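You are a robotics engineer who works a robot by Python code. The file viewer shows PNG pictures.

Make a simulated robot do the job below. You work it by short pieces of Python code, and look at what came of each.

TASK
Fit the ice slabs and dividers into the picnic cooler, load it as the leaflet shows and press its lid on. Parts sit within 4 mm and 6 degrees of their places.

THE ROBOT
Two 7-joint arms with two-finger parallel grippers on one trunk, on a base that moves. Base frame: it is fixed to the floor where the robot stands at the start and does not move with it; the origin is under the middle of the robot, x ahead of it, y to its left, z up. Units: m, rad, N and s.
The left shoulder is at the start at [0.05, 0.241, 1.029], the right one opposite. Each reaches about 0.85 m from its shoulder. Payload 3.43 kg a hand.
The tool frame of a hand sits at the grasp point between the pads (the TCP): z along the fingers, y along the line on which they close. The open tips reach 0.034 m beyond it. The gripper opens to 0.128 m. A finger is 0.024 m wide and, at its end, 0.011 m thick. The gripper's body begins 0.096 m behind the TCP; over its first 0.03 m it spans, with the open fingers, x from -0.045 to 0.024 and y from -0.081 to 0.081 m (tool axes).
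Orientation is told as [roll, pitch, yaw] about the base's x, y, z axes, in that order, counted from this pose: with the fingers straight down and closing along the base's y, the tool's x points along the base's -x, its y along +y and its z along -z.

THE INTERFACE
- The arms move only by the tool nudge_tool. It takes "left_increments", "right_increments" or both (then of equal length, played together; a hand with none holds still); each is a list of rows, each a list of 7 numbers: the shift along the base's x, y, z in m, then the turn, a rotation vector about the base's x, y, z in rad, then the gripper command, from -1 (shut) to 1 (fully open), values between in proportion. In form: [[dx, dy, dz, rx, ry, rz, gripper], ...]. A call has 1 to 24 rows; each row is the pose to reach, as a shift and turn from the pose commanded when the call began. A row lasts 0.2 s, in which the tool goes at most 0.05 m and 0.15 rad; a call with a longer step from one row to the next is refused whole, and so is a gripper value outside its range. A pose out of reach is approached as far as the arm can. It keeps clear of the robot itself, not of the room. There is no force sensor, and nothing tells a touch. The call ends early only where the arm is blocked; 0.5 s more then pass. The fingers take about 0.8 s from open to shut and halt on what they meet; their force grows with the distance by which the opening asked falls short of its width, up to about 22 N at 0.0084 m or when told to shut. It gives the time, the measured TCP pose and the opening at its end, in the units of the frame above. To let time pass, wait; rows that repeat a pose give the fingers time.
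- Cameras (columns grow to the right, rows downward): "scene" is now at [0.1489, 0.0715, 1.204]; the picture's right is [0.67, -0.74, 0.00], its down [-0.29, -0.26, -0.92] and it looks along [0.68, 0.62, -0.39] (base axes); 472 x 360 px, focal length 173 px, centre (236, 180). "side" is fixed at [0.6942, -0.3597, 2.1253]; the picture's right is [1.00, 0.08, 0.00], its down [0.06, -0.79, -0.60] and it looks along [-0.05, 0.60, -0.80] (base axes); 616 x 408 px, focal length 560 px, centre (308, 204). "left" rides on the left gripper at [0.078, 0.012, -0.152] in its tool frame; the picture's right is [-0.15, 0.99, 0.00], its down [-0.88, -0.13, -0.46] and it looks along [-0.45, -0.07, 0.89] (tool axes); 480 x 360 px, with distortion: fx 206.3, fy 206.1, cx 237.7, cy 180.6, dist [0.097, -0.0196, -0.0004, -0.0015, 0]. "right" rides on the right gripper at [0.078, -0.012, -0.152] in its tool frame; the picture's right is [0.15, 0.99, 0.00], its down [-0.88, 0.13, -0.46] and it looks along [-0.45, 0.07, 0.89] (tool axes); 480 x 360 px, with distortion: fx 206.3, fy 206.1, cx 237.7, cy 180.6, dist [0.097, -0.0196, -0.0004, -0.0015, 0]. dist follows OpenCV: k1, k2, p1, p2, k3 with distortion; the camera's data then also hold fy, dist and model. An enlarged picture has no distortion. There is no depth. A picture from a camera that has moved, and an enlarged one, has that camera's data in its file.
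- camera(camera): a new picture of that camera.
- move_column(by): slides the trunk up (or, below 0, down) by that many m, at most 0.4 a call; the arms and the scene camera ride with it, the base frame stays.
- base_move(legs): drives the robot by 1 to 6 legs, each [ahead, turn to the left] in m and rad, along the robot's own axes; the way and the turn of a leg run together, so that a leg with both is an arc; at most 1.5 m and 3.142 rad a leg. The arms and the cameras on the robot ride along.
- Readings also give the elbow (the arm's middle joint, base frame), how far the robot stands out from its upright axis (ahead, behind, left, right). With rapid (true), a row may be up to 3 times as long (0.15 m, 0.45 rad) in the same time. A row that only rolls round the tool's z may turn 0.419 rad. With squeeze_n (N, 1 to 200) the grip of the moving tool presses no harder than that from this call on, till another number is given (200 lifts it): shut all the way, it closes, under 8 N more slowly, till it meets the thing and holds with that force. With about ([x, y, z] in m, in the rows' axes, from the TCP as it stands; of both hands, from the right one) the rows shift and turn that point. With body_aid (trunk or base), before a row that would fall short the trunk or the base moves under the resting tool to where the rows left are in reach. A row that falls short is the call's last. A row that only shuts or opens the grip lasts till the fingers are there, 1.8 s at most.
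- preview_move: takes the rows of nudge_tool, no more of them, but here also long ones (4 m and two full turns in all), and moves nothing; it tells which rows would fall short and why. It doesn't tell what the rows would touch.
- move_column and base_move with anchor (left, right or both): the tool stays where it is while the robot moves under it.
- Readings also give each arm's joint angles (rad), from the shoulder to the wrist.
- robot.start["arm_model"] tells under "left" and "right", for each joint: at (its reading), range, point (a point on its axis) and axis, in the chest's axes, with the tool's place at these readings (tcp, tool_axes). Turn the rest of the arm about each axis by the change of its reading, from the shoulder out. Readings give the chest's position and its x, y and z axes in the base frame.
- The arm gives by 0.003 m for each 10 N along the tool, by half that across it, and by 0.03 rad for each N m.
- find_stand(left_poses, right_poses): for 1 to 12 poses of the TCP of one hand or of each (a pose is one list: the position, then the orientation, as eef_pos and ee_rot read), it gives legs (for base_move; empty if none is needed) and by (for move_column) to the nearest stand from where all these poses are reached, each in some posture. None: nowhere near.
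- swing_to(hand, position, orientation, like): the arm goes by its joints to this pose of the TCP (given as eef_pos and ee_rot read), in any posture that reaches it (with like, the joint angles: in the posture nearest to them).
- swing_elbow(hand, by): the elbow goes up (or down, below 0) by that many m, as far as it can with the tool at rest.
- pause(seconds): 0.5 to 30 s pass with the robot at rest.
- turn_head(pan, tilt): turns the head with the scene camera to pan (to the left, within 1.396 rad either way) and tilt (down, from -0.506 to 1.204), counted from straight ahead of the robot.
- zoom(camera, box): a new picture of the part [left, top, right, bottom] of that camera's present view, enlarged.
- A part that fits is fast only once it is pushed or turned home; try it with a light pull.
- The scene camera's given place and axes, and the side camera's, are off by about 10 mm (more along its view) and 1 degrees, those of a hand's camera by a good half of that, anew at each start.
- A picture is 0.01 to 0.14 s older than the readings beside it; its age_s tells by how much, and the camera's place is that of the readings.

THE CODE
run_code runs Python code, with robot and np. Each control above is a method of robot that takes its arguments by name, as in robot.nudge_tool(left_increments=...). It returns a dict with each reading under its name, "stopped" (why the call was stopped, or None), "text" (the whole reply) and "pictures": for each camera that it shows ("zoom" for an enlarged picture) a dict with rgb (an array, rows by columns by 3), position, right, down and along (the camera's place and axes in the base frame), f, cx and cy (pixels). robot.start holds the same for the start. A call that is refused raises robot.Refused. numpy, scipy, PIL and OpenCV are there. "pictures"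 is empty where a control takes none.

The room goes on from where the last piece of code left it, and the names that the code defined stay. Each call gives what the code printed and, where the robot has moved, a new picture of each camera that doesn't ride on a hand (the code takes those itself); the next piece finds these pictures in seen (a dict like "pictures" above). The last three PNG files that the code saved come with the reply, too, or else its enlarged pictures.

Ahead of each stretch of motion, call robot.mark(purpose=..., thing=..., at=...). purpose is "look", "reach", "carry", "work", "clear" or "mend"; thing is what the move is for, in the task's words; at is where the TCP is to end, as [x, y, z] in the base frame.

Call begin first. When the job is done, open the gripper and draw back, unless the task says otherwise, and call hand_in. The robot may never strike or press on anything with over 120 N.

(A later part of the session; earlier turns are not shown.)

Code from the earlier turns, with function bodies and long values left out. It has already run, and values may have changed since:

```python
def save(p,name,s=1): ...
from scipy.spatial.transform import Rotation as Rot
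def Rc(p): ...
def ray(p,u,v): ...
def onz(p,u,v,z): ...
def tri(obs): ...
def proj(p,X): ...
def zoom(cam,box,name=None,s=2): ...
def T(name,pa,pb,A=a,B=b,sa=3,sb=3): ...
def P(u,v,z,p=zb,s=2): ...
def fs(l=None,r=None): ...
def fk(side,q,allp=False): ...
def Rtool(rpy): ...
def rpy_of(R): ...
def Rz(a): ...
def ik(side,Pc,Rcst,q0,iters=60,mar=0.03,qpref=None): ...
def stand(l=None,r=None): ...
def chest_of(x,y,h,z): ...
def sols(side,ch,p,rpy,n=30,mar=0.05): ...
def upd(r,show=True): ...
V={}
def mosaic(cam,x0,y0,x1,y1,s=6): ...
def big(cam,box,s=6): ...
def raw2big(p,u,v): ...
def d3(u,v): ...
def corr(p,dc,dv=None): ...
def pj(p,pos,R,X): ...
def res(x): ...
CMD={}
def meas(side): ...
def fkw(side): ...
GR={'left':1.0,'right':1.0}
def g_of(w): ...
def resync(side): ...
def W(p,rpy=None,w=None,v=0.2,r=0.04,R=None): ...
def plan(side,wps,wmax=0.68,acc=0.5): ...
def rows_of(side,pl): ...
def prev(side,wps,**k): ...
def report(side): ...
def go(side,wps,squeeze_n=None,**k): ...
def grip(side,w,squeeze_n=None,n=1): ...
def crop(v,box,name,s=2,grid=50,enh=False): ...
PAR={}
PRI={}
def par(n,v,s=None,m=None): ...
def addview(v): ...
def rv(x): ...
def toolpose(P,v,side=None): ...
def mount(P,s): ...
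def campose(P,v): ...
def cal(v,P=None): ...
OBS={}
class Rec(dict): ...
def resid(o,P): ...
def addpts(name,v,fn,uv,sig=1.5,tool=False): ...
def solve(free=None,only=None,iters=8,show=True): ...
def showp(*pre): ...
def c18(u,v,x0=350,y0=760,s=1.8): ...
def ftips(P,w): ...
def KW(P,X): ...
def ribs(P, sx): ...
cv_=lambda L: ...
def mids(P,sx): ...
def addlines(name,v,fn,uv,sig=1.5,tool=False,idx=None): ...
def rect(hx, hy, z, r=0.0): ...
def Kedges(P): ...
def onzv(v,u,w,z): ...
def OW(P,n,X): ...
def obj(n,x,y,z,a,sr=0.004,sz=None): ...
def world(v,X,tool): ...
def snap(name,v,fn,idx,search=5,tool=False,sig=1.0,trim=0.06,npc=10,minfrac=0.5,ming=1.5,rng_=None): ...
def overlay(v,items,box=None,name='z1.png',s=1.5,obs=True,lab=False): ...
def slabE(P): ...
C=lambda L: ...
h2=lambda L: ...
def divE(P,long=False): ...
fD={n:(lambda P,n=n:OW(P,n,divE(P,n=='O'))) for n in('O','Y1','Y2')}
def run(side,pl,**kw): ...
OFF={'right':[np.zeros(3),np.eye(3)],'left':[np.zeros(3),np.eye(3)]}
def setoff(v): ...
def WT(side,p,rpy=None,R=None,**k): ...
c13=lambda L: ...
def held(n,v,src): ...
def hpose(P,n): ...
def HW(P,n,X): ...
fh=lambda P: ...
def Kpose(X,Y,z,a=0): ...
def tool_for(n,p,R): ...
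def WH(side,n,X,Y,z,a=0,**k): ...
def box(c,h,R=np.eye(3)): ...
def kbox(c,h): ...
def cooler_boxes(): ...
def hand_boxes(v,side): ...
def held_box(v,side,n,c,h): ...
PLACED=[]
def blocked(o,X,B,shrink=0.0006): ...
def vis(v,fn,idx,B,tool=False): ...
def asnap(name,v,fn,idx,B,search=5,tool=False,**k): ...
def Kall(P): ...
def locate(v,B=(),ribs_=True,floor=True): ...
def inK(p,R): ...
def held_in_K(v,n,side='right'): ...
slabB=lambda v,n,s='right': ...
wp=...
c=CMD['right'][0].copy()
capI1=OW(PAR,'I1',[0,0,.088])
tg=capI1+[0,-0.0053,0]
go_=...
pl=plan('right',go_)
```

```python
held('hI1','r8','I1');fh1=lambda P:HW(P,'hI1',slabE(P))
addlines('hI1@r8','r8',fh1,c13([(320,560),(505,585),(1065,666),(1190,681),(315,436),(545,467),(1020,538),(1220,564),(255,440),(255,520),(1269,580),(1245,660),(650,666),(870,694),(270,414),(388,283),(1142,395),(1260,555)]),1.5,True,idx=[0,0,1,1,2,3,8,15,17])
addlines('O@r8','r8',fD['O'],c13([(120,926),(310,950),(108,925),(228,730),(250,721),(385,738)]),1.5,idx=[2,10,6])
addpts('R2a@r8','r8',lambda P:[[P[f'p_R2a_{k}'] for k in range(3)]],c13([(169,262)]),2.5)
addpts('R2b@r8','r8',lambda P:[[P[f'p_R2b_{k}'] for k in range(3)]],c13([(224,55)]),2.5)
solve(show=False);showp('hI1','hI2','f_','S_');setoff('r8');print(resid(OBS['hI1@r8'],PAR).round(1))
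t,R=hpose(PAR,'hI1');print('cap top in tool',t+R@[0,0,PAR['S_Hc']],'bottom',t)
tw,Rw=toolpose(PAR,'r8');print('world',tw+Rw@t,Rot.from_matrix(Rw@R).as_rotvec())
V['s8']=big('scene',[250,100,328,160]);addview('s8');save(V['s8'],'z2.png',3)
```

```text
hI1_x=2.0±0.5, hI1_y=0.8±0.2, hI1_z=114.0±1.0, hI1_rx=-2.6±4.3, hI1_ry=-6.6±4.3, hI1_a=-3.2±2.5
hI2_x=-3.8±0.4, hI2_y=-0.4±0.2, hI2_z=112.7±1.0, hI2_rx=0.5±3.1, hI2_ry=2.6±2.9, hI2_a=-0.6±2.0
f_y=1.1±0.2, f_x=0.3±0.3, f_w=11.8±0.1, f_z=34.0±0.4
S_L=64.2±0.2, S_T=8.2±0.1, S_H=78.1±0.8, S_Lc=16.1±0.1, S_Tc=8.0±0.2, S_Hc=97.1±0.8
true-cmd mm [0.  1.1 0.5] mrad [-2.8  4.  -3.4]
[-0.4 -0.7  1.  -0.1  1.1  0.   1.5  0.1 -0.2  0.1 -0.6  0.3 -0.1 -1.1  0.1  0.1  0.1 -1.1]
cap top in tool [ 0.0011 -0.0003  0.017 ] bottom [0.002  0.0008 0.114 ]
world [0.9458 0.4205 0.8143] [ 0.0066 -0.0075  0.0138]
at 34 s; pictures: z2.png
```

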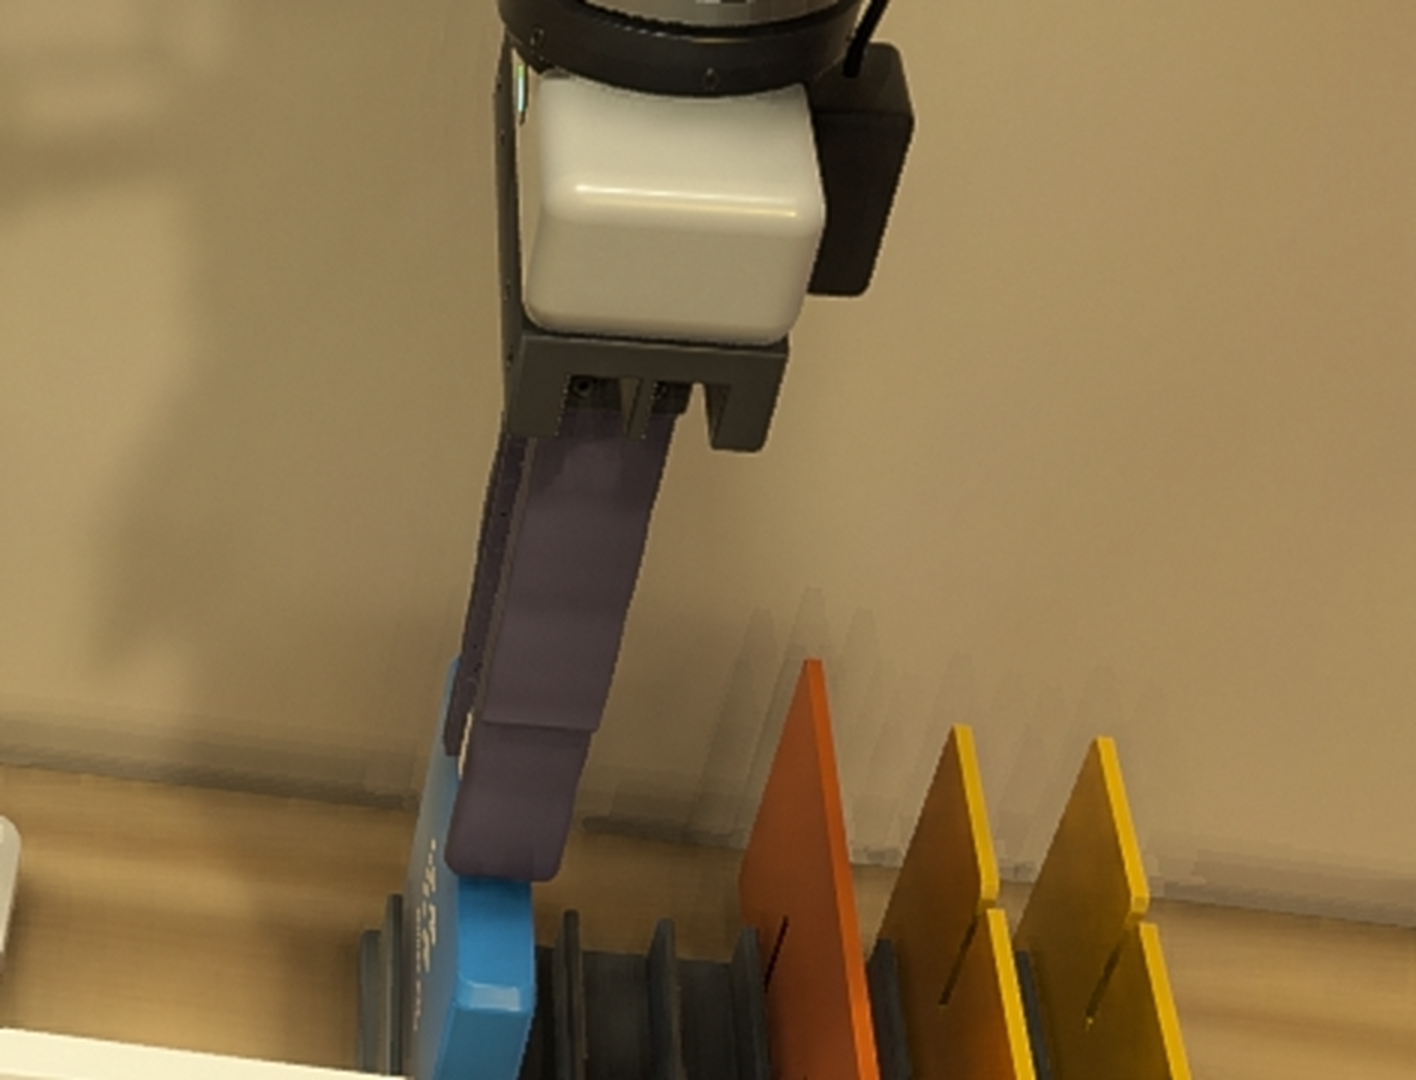

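```python
robot.mark(purpose='mend',thing='ice slab',at=[0.945,0.414,0.928])
grip('right',0.040)
go('right',[W(CMD['right'][0]+[0.0003,-0.0045,-0.0003],v=0.03)])
print(meas('right')[0],fkw('right')[0])
grip('right',0)
V['r9']=big('right',[140,90,345,215]);addview('r9')
OBS.pop('hI1@r8');held('hI1','r9','I1');PAR['hI1_x']=0.005;overlay('r9',[(fh1,True)],box=[0,0,1218,745],s=1.3)
```

```text
right t 34.5 cmd [0.9454 0.4177 0.9278] [ 0.     0.    -1.556] | err mm [-0.   0.8 -0.5] fk [-0.2  1.2  0.4] mrad [-3.1  4.  -3.2] | w 0.0394 
   q [1.573, 0.571, -1.939, 0.623, -1.269, 1.365, -1.011] elbow [0.6874, 0.2736, 1.22] chest [0.2082, 0.442, 1.2273]
right t 35.2 cmd [0.9457 0.4132 0.9275] [ 0.     0.    -1.556] | err mm [-0.   0.8  0.3] fk [-0.7  0.4  0.4] mrad [-3.1  4.  -1.2] | w 0.0394 
   q [1.576, 0.59, -1.939, 0.644, -1.272, 1.361, -1.011] elbow [0.6903, 0.2718, 1.2197] chest [0.2082, 0.442, 1.2273]
[0.9457 0.414  0.9278] [0.9451 0.4135 0.9279]
right t 36.0 cmd [0.9457 0.4132 0.9275] [ 0.     0.    -1.556] | err mm [-0.   0.9  0.5] fk [-0.7  0.4  0.4] mrad [-3.1  4.  -1.2] | w 0.0316 
   q [1.576, 0.59, -1.939, 0.644, -1.272, 1.361, -1.011] elbow [0.6903, 0.2718, 1.2197] chest [0.2082, 0.442, 1.2273]
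at 36 s; pictures: scene, side, z1.png
```

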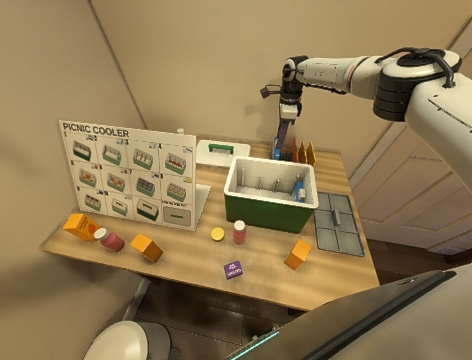

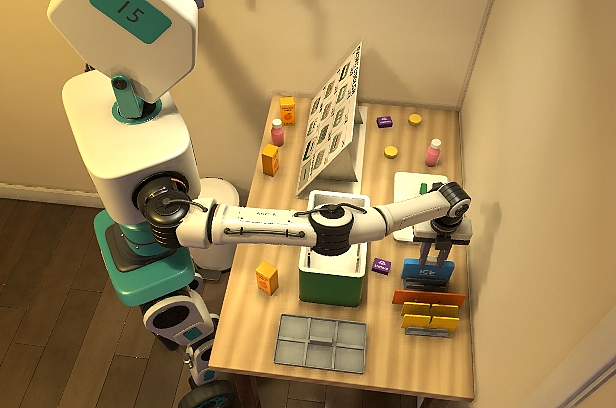

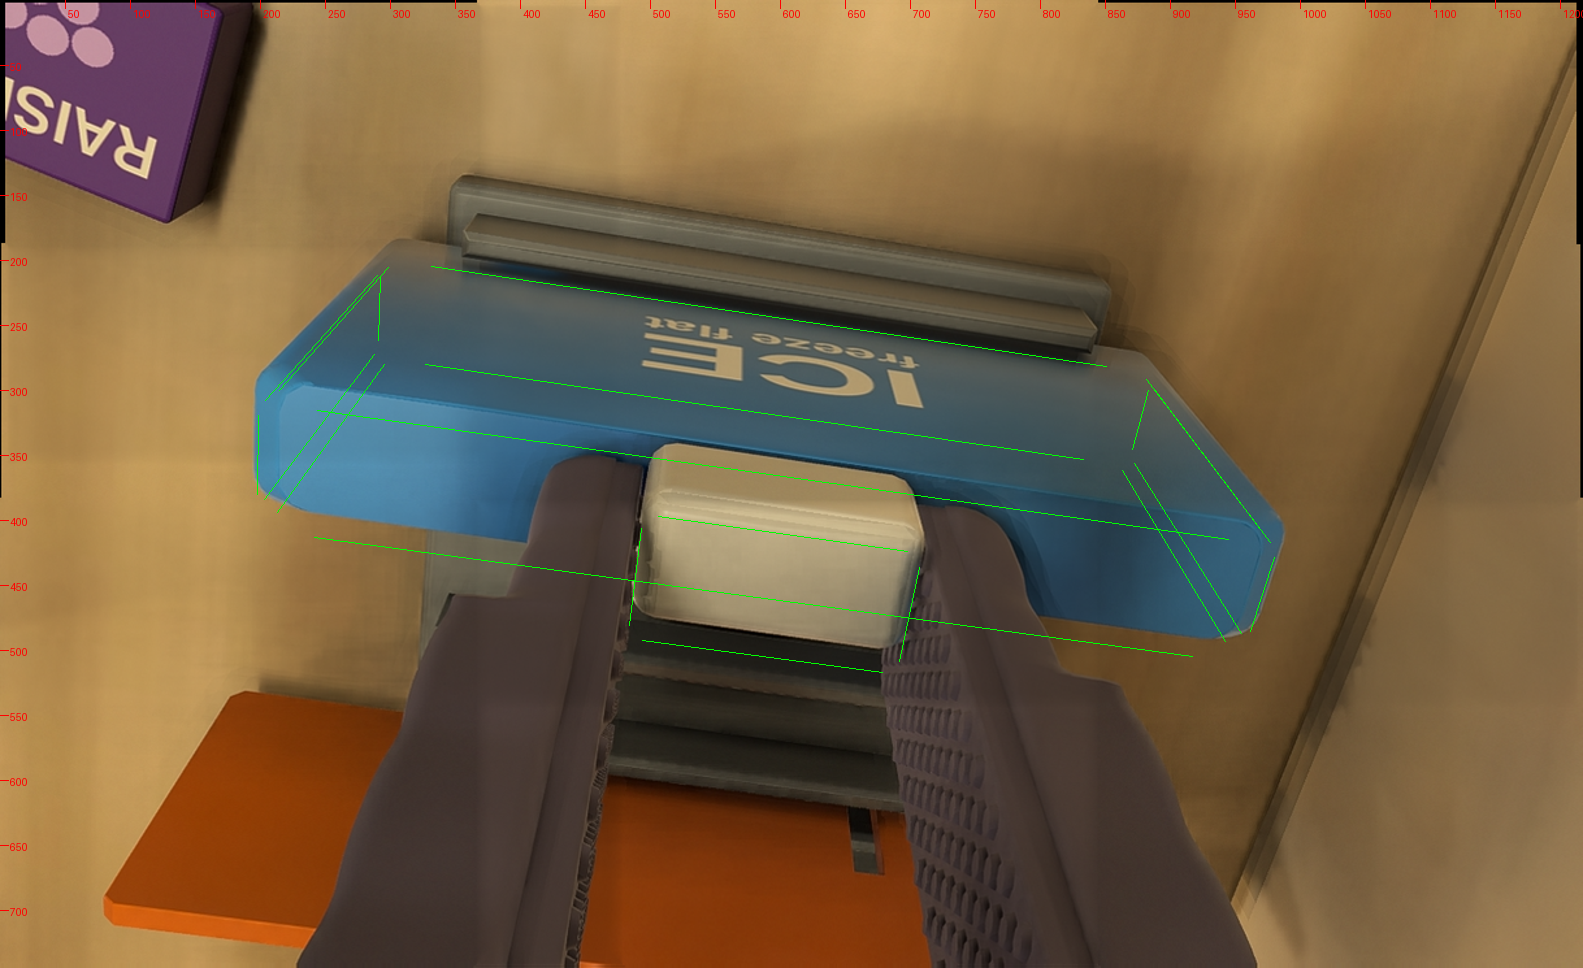

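```python
addlines('hI1@r9','r9',fh1,c13([(320,512),(520,542),(1045,616),(1200,638),(320,386),(560,423),(1000,489),(1230,520),(256,390),(255,470),(1284,535),(1259,615),(655,617),(875,647),(270,367),(388,246),(1152,360),(1275,510)]),1.5,True,idx=[0,0,1,1,2,3,8,15,17])
addlines('O@r9','r9',fD['O'],c13([(118,902),(310,927),(106,893),(230,698),(250,691),(395,711)]),1.5,idx=[2,10,6])
addpts('R2a@r9','r9',lambda P:[[P[f'p_R2a_{k}'] for k in range(3)]],c13([(167,223)]),2.5)
solve(show=False);showp('hI1');print(resid(OBS['hI1@r9'],PAR).round(1))
t,R=hpose(PAR,'hI1');print('cap top in tool',t+R@[0,0,PAR['S_Hc']],'bottom',t)
OFF['right']=[np.array([-0.0005,-0.0003,-0.0007]),np.eye(3)]
robot.mark(purpose='carry',thing='ice slab',at=[round(float(x),3) for x in tool_for('hI1',*Kpose(0,.102,.8177))[0]])
c=CMD['right'][0]
wp=[W(c+[0,0,0.06],v=0.12,r=0.03),W([0.88,0.445,1.115],v=0.2,r=0.05),WH('right','hI1',0,.0975,1.002,v=0.2,r=0.028),WH('right','hI1',0,.099,0.938,v=0.07)]
prev('right',wp);go('right',wp)
V['r10']=big('right',[110,40,380,235]);addview('r10')
locate('r10',slabB('r10','hI1'));setoff('r10');held_in_K('r10','hI1')
overlay('r10',[(Kall,),(fh1,True)])
V['s10']=big('scene',[200,120,278,205]);addview('s10');save(V['s10'],'z2.png',2)
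```

```text
hI1_x=8.2±0.5, hI1_y=0.8±0.3, hI1_z=114.2±1.0, hI1_rx=-0.5±4.1, hI1_ry=-6.2±4.4, hI1_a=-2.3±2.5
[-0.9 -0.1 -0.2 -0.1  0.6  1.5  2.3  1.  -0.1 -0.2 -0.3  0.1 -0.7 -1.   0.1  0.1  0.1 -2.2]
cap top in tool [ 0.0071 -0.0003  0.0172] bottom [0.0082 0.0008 0.1142]
17 rows: every row is in reach
right t 39.8 cmd [0.7041 0.5423 1.0529] [-0.011 -0.012 -1.607] | err mm [ 2.2 -1.  -2.5] fk [ 3.3 -0.2 -1.5] mrad [0.7 0.7 0.9] | w 0.0316 
   q [1.976, 0.632, -1.943, 1.672, -1.246, 1.431, -0.03] elbow [0.6742, 0.2486, 1.3229] chest [0.2086, 0.4429, 1.2298]
cooler edges [0, 3, 18, 19, 23, 24, 25, 34] rms 0.39
true-cmd mm [ 2.4 -0.6 -2.4] mrad [0.8 0.7 2. ]
hI1 in cooler mm [  2.8  98.9 936.3] mrad [0.8 0.7 2. ]
at 40 s; pictures: scene, side, z1.png, z2.png
```

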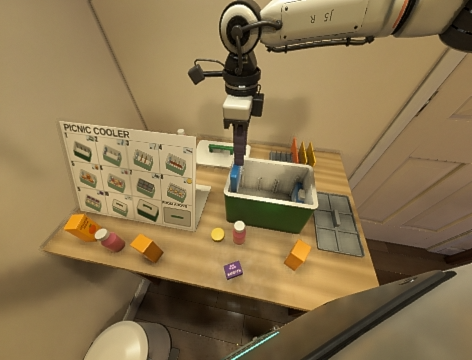

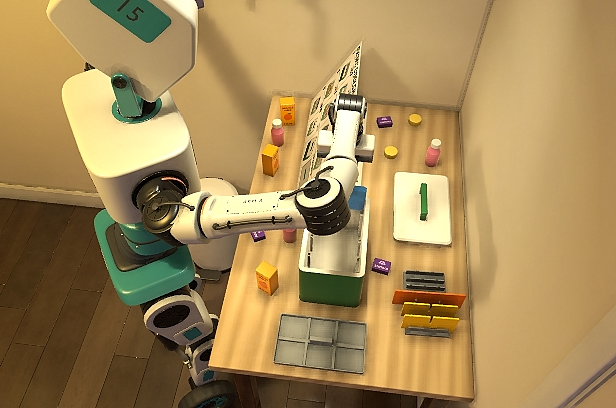

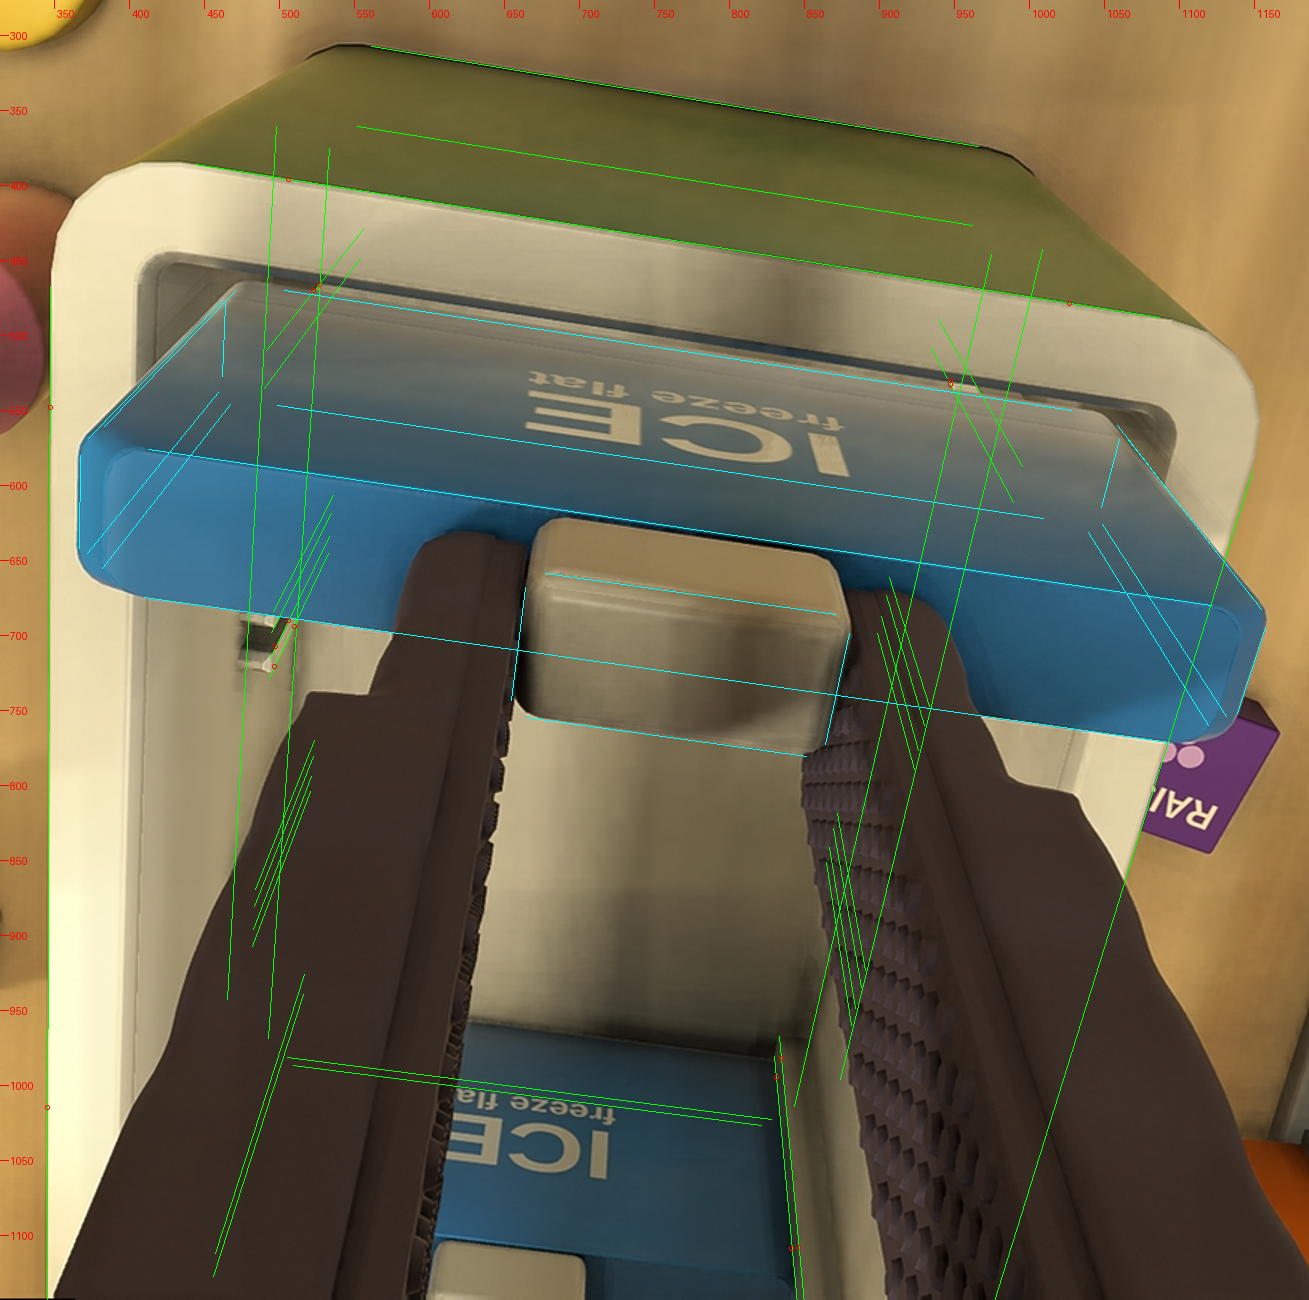

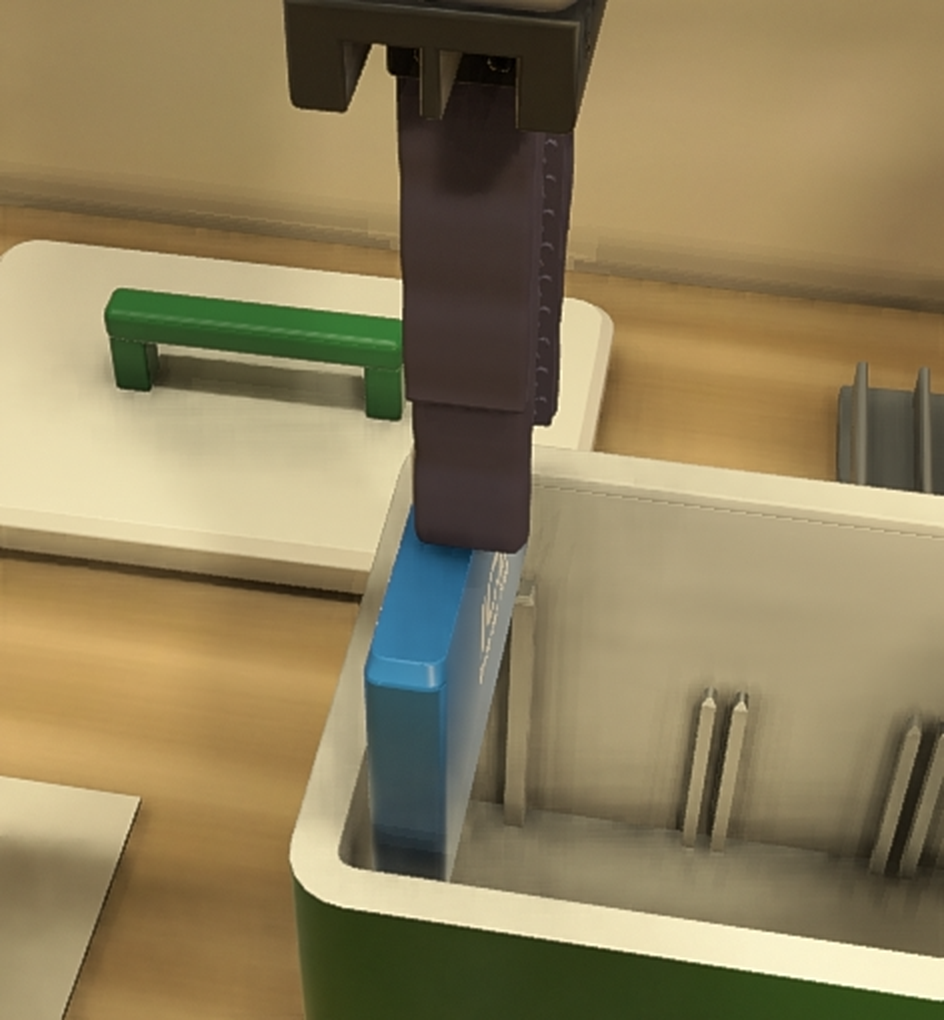

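```python
wp=[WH('right','hI1',0,.1019,0.930,v=0.02,r=0.002),WH('right','hI1',0,.1019,0.905,v=0.04),WH('right','hI1',0,.1019,0.830,v=0.08),WH('right','hI1',0,.1019,0.8157,v=0.03)]
go('right',wp)
V['r11']=big('right',[110,10,400,235]);addview('r11');locate('r11',slabB('r11','hI1'));setoff('r11');held_in_K('r11','hI1')
overlay('r11',[(Kall,),(fh1,True)])
V['s11']=big('scene',[215,145,293,205]);addview('s11');save(V['s11'],'z2.png',2)
```

```text
right t 42.9 cmd [0.7014 0.5456 0.9324] [-0.011 -0.012 -1.609] | err mm [ 0.5  0.  -2. ] fk [-1.8 -1.1 -1.1] mrad [ 2.2 -5.6  6. ] | w 0.0316 
   q [1.785, 0.588, -2.056, 1.686, -1.419, 1.204, 0.04] elbow [0.687, 0.2667, 1.2756] chest [0.2073, 0.4416, 1.2277]
cooler edges [0, 1, 3, 20, 21, 22, 34] rms 0.74
true-cmd mm [-0.7 -0.1 -1.6] mrad [ 0.7 -5.2  5. ]
hI1 in cooler mm [ -2.4 102.3 816.6] mrad [ 0.1 -5.9  3. ]
at 43 s; pictures: scene, side, z1.png, z2.png
```

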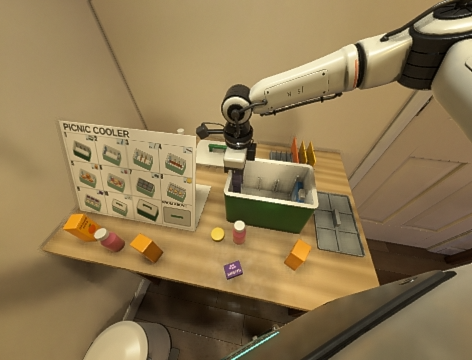

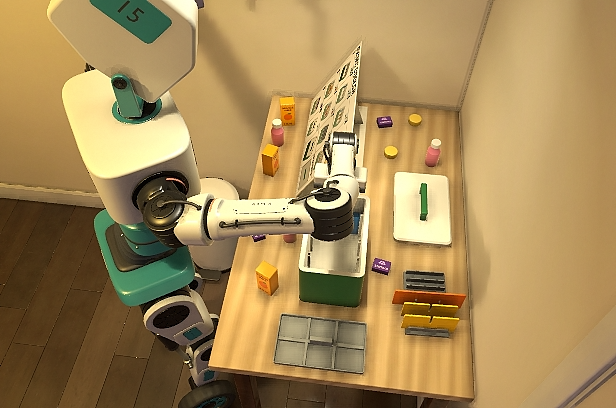

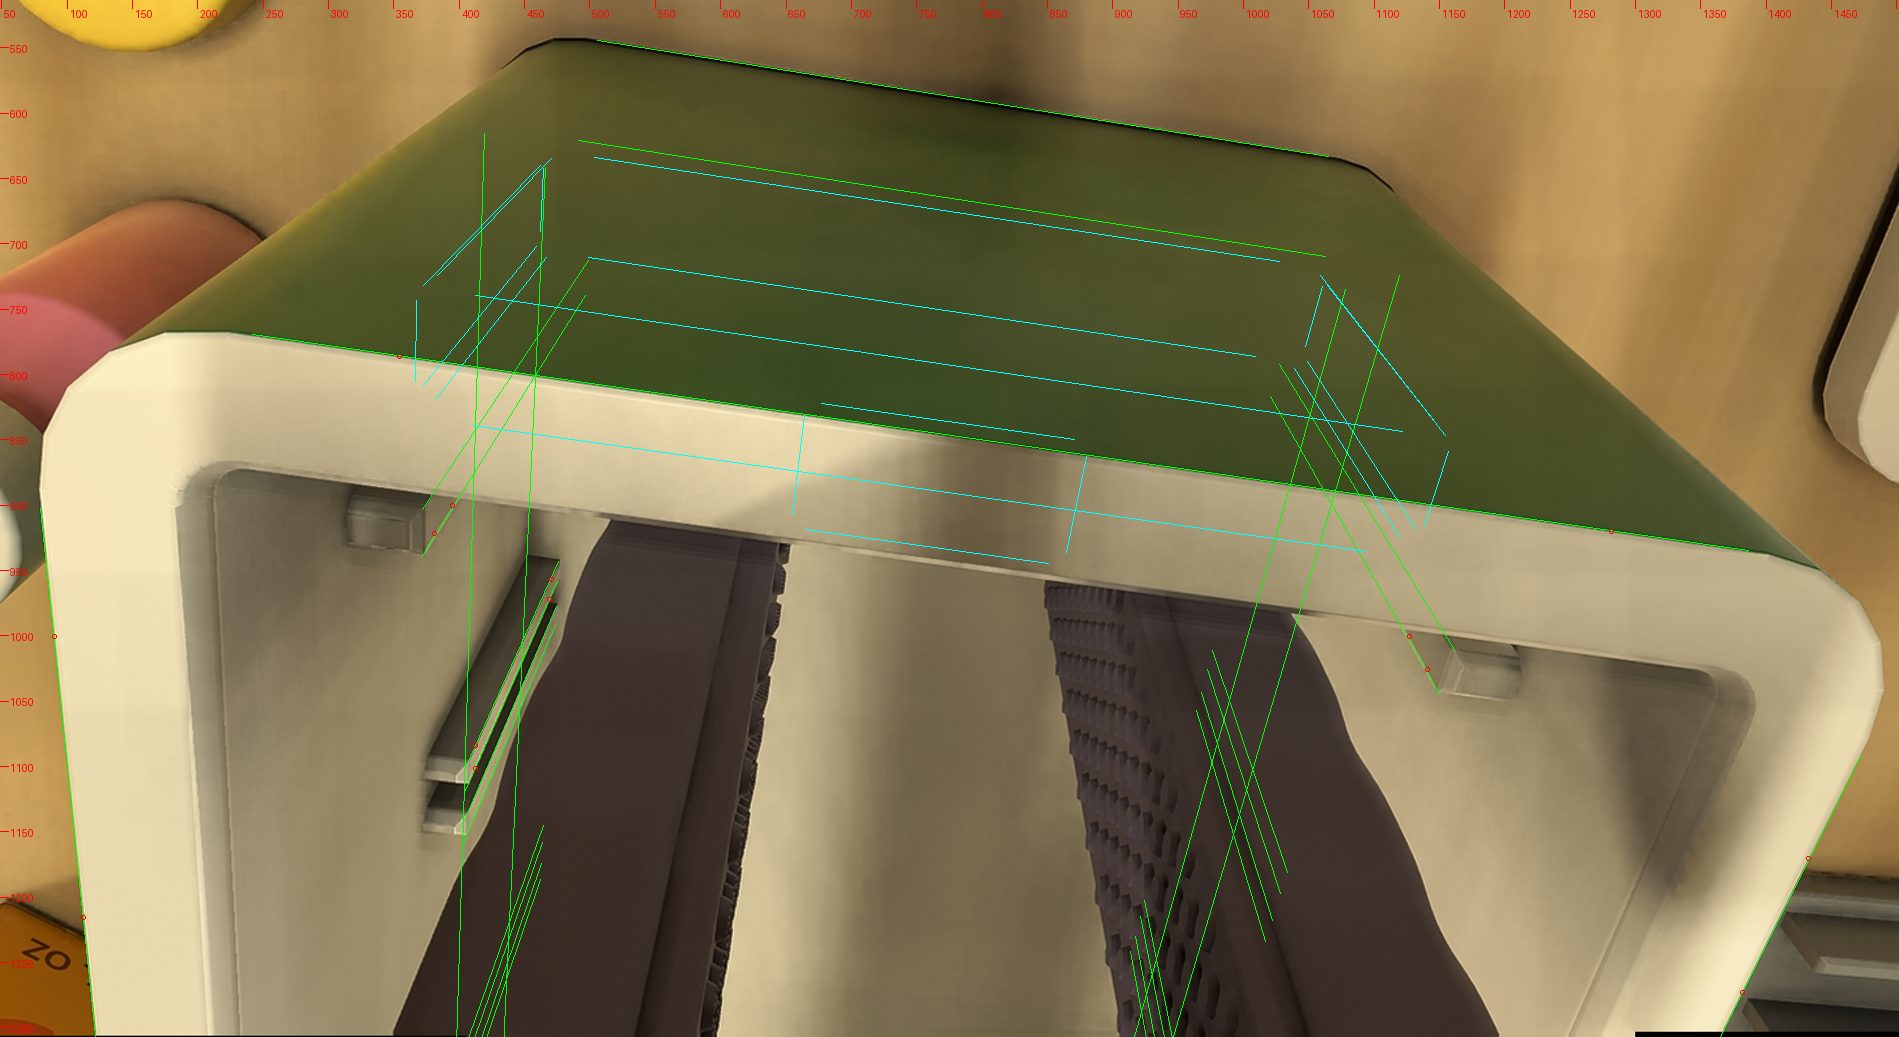

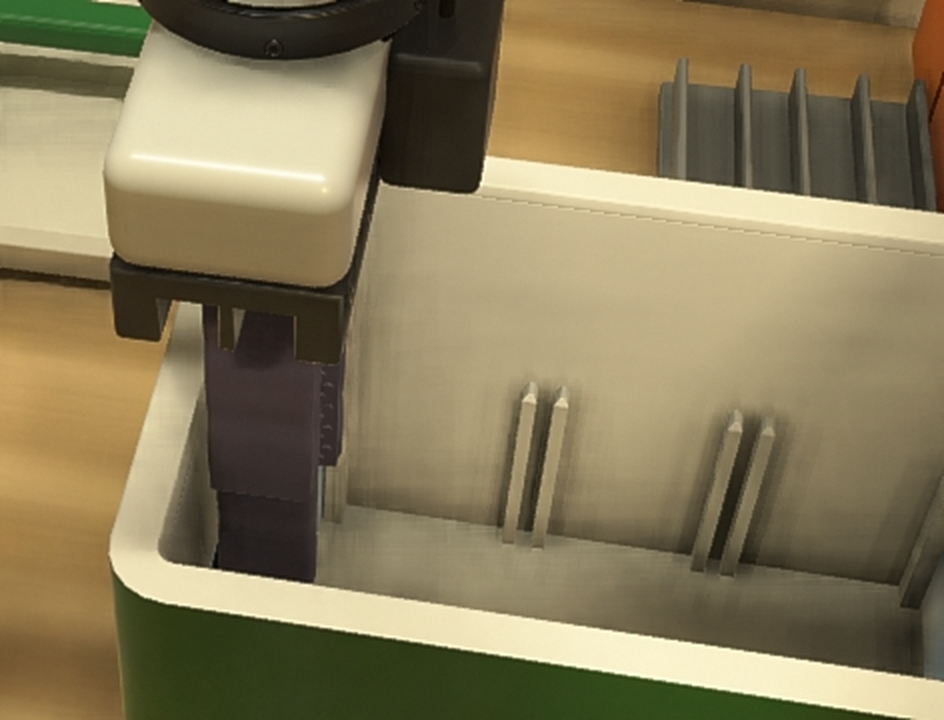

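```python
PLACED.append(lambda:kbox([-.002,.102,.0157+.041],[.0635,.0085,.041]));PLACED.append(lambda:kbox([-.002,.102,.0157+.09],[.016,.008,.01]))
def est(side):
    p,R=meas(side);return 0.6*p+0.4*fkw(side)[0],R
def fix_and_grip(side,p,w=0,tol=0.001,axes=(1,1,1),squeeze_n=None):
    """shut; a tracking error over tol is taken out in the row before"""
    e=(np.array(p)-est(side)[0])*np.array(axes);c,R=CMD[side];g=-1. if w<=0 else g_of(w);print('left over mm',(e*1e3).round(1))
    pl=[(c+e,R,GR[side]),(c+e,R,g)] if np.abs(e).max()>tol else [(c,R,g)]
    return run(side,pl,**({} if squeeze_n is None else dict(squeeze_n=squeeze_n)))
robot.mark(purpose='clear',thing='ice slab',at=[0.70,0.54,1.03])
grip('right',0.046)
c=CMD['right'][0].copy();OFF['right']=[np.array([0,0,-0.0005]),np.eye(3)]
tg=OW(PAR,'Y1',[0,0,.06]);tg[2]=0.891;ya=PAR['Y1_a'];print(tg,ya)
robot.mark(purpose='reach',thing='divider',at=[round(float(x),3) for x in tg])
wp=[W(c+[0,-0.002,0.012],v=0.06,r=0.004),W(c+[0,-0.008,0.105],v=0.18,r=0.03),WT('right',[tg[0]-0.015,tg[1]+0.01,1.01],[0,0,-0.12],w=0.022,v=0.22,r=0.05),WT('right',tg+[0,0,0.04],[0,0,ya],w=0.021,v=0.15,r=0.01),WT('right',tg,v=0.06)]
prev('right',wp);go('right',wp)
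V['r12']=big('right',[150,40,335,235]);addview('r12');overlay('r12',[(fD['Y1'],),(fD['O'],),(fD['Y2'],)],s=1.3)
```

```text
right t 43.6 cmd [0.7014 0.5456 0.9324] [-0.011 -0.012 -1.609] | err mm [-0.9 -0.3 -0.8] fk [-2.5 -0.9 -1.1] mrad [0.5 3.5 5.9] | w 0.0454 
   q [1.782, 0.588, -2.053, 1.681, -1.412, 1.206, 0.033] elbow [0.687, 0.2667, 1.2756] chest [0.207, 0.4415, 1.2277]
[0.9469 0.3065 0.891 ] 0.011060312376247784
22 rows: every row is in reach
right t 48.4 cmd [0.9469 0.3065 0.8915] [0.    0.    0.011] | err mm [-0.3 -1.9 -2.8] fk [-0.  -0.5 -2.1] mrad [-3.  -1.   2.9] | w 0.0209 
   q [1.506, 0.834, -1.908, 0.773, -1.321, 1.272, -2.693] elbow [0.679, 0.1942, 1.2114] chest [0.2083, 0.4425, 1.2297]
at 48 s; pictures: scene, side, z1.png
```

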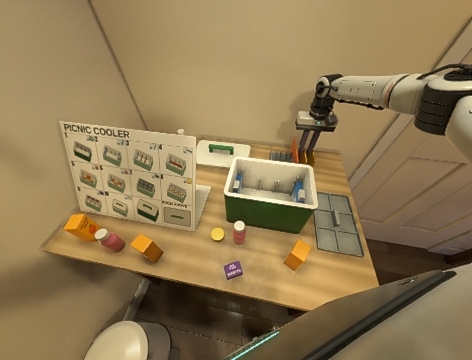

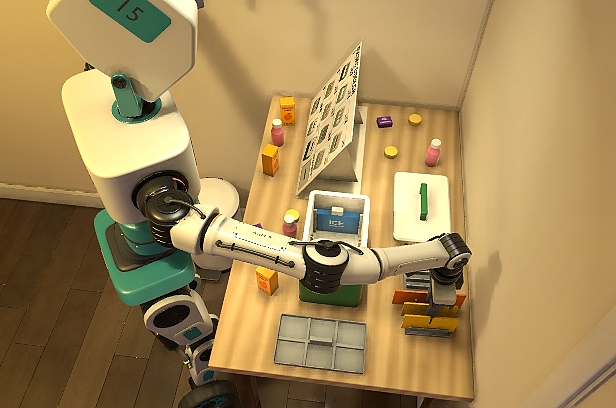

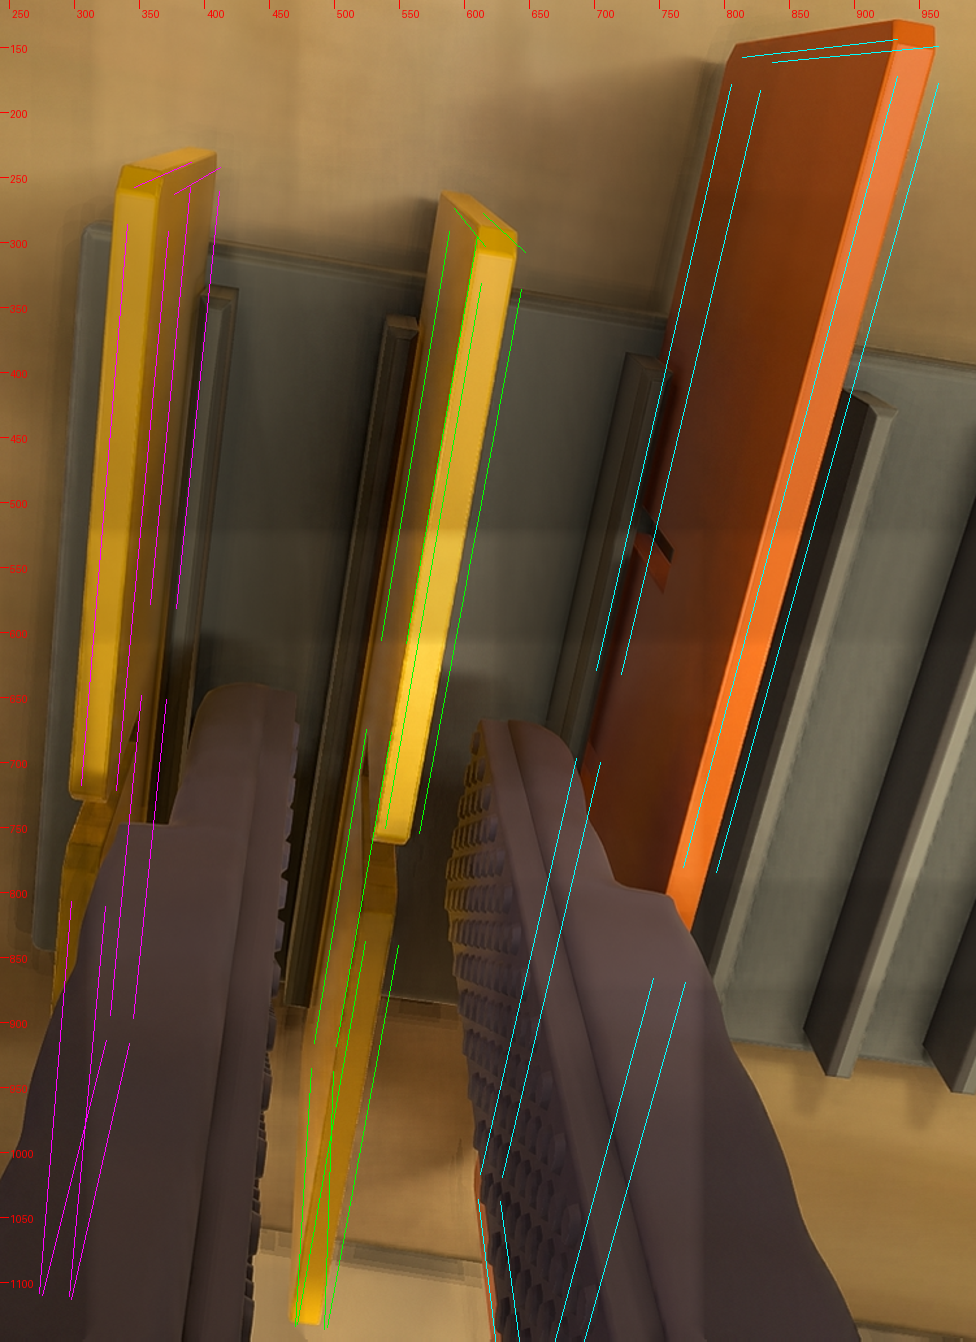

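```python
def ovbox(v,items):
    p=V[v];pos,R=campose(PAR,v);al=np.concatenate([pj(p,pos,R,world(v,it[0](PAR),it[1] if len(it)>1 else False).reshape(-1,3)) for it in items]);return int(max(0,al[:,0].min()-30)),int(max(0,al[:,1].min()-30))
x0,y0=ovbox('r12',[(fD['Y1'],),(fD['O'],),(fD['Y2'],)]);cc=lambda L:[c18(u,v,x0,y0,1.3) for u,v in L]
addlines('Y1@r12','r12',fD['Y1'],cc([(476,260),(373,830),(514,265),(408,835),(440,200),(421,310)]),1.5,idx=[0,2,4])
addlines('O@r12','r12',fD['O'],cc([(893,55),(668,880),(932,60),(697,910),(740,43),(885,21),(727,65),(670,310)]),1.5,idx=[0,2,8,4])
addlines('Y2@r12','r12',fD['Y2'],cc([(115,205),(70,785),(156,205),(107,790),(126,164),(188,148)]),1.5,idx=[0,2,8])
addpts('tips@r12','r12',lambda P:ftips(P,0.0209)[0::2],cc([(296,692),(480,720)]),1.5,True)
solve(show=False);setoff('r12');showp('Y1','Y2','O_','D_','f_','c_right')
for n in('Y1','O','Y2','tips'):print(resid(OBS[n+'@r12'],PAR).round(1))
t,R=toolpose(PAR,'r12');print('divider mid in tool',R.T@(OW(PAR,'Y1',[0,0,.06])-t))
```

```text
true-cmd mm [ 0.5 -1.3 -2.8] mrad [-2.7 -1.   3.1]
Y1_x=946.7±0.5, Y1_y=305.8±0.5, Y1_z=809.4±0.9, Y1_a=9.3±2.2, Y1_rx=-1.0±3.2, Y1_ry=0.6±4.7
Y2_x=947.1±0.4, Y2_y=272.7±0.5, Y2_z=809.3±0.9, Y2_a=11.8±2.1, Y2_rx=-3.5±4.9, Y2_ry=-0.3±3.1
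O_x=946.4±0.4, O_y=338.8±0.4, O_z=809.2±0.9, O_a=9.6±1.6, O_rx=-3.6±2.4, O_ry=-0.8±2.2
D_L=65.9±0.2, D_T=1.9±0.0, D_H=69.1±0.4, D_LO=88.0±0.2, D_sw=3.0±0.0, D_sd=35.0±0.0, D_so=29.4±0.0
f_y=0.9±0.1, f_x=0.1±0.3, f_w=11.8±0.1, f_z=34.0±0.4
c_right0=-2.8±0.2, c_right1=1.3±0.4, c_right2=3.2±0.6, c_right3=5.5±0.8, c_right4=8.2±0.8, c_right5=0.8±1.0
[ 1.  -0.7 -0.1 -0.2  0.  -0.5]
[ 0.9 -0.8 -0.5  0.7 -0.  -0.   0.2 -0.3]
[-0.1 -0.  -0.5  0.9  0.5 -0.4]
[-0.7  0.4  0.9 -0.3]
divider mid in tool [0.0007 0.0007 0.0193]
at 48 s; pictures: none, as the robot has not moved
```

```python
grip('right',0)
held('hY1','r12','Y1');PAR['hY1_y']=0;PRI['hY1_y']=(0,0.0005);fY1=lambda P:HW(P,'hY1',divE(P))
OFF['right']=[np.array([0,-0.0005,-0.0015]),np.eye(3)]
robot.mark(purpose='carry',thing='divider',at=[round(float(x),3) for x in tool_for('hY1',*Kpose(0,.0294,.8156))[0]])
c=CMD['right'][0]
wp=[W(c+[0,0,0.05],v=0.1,r=0.025),W([0.885,0.335,1.075],v=0.2,r=0.05),WH('right','hY1',0,.0294,1.005,v=0.2,r=0.03),WH('right','hY1',0,.0294,0.963,v=0.06)]
prev('right',wp);go('right',wp)
V['r13']=big('right',[90,0,380,240]);addview('r13')
divB=lambda v,n,long=False,s='right':[held_box(v,s,n,[0,0,.035],[.088 if long else .066,.002,.035])]
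locate('r13',divB('r13','hY1'));setoff('r13');held_in_K('r13','hY1')
overlay('r13',[(Kall,),(fY1,True)],box=[0,0,1700,1400],s=1.0)
```

```text
right t 49.2 cmd [0.9469 0.3065 0.8915] [0.    0.    0.011] | err mm [-0.3 -1.6 -2.8] fk [ 0.  -0.5 -2.1] mrad [-1.  -1.   2.9] | w 0.0036 
   q [1.506, 0.834, -1.908, 0.773, -1.321, 1.272, -2.693] elbow [0.679, 0.1942, 1.2114] chest [0.2083, 0.4426, 1.2296]
17 rows: every row is in reach
right t 53.0 cmd [0.7019 0.4797 1.0438] [-0.002 -0.002 -0.031] | err mm [ 0.9  1.2 -1.7] fk [ 0.7  1.  -1.3] mrad [-4.2  2.7  1. ] | w 0.0036 
   q [1.963, 0.845, -1.908, 1.866, -1.333, 1.468, -1.593] elbow [0.6685, 0.186, 1.3038] chest [0.2083, 0.4422, 1.2284]
cooler edges [0, 1, 2, 3, 5, 13, 15, 17, 18, 19, 20, 21, 22, 24, 25, 26, 27, 28, 29, 34, 35] rms 0.73
true-cmd mm [ 0.8  1.5 -1.7] mrad [-4.4  2.1  1. ]
hY1 in cooler mm [  0.6  31.1 962.8] mrad [-4.5  1.9  1. ]
at 53 s; pictures: scene, side, z1.png
```

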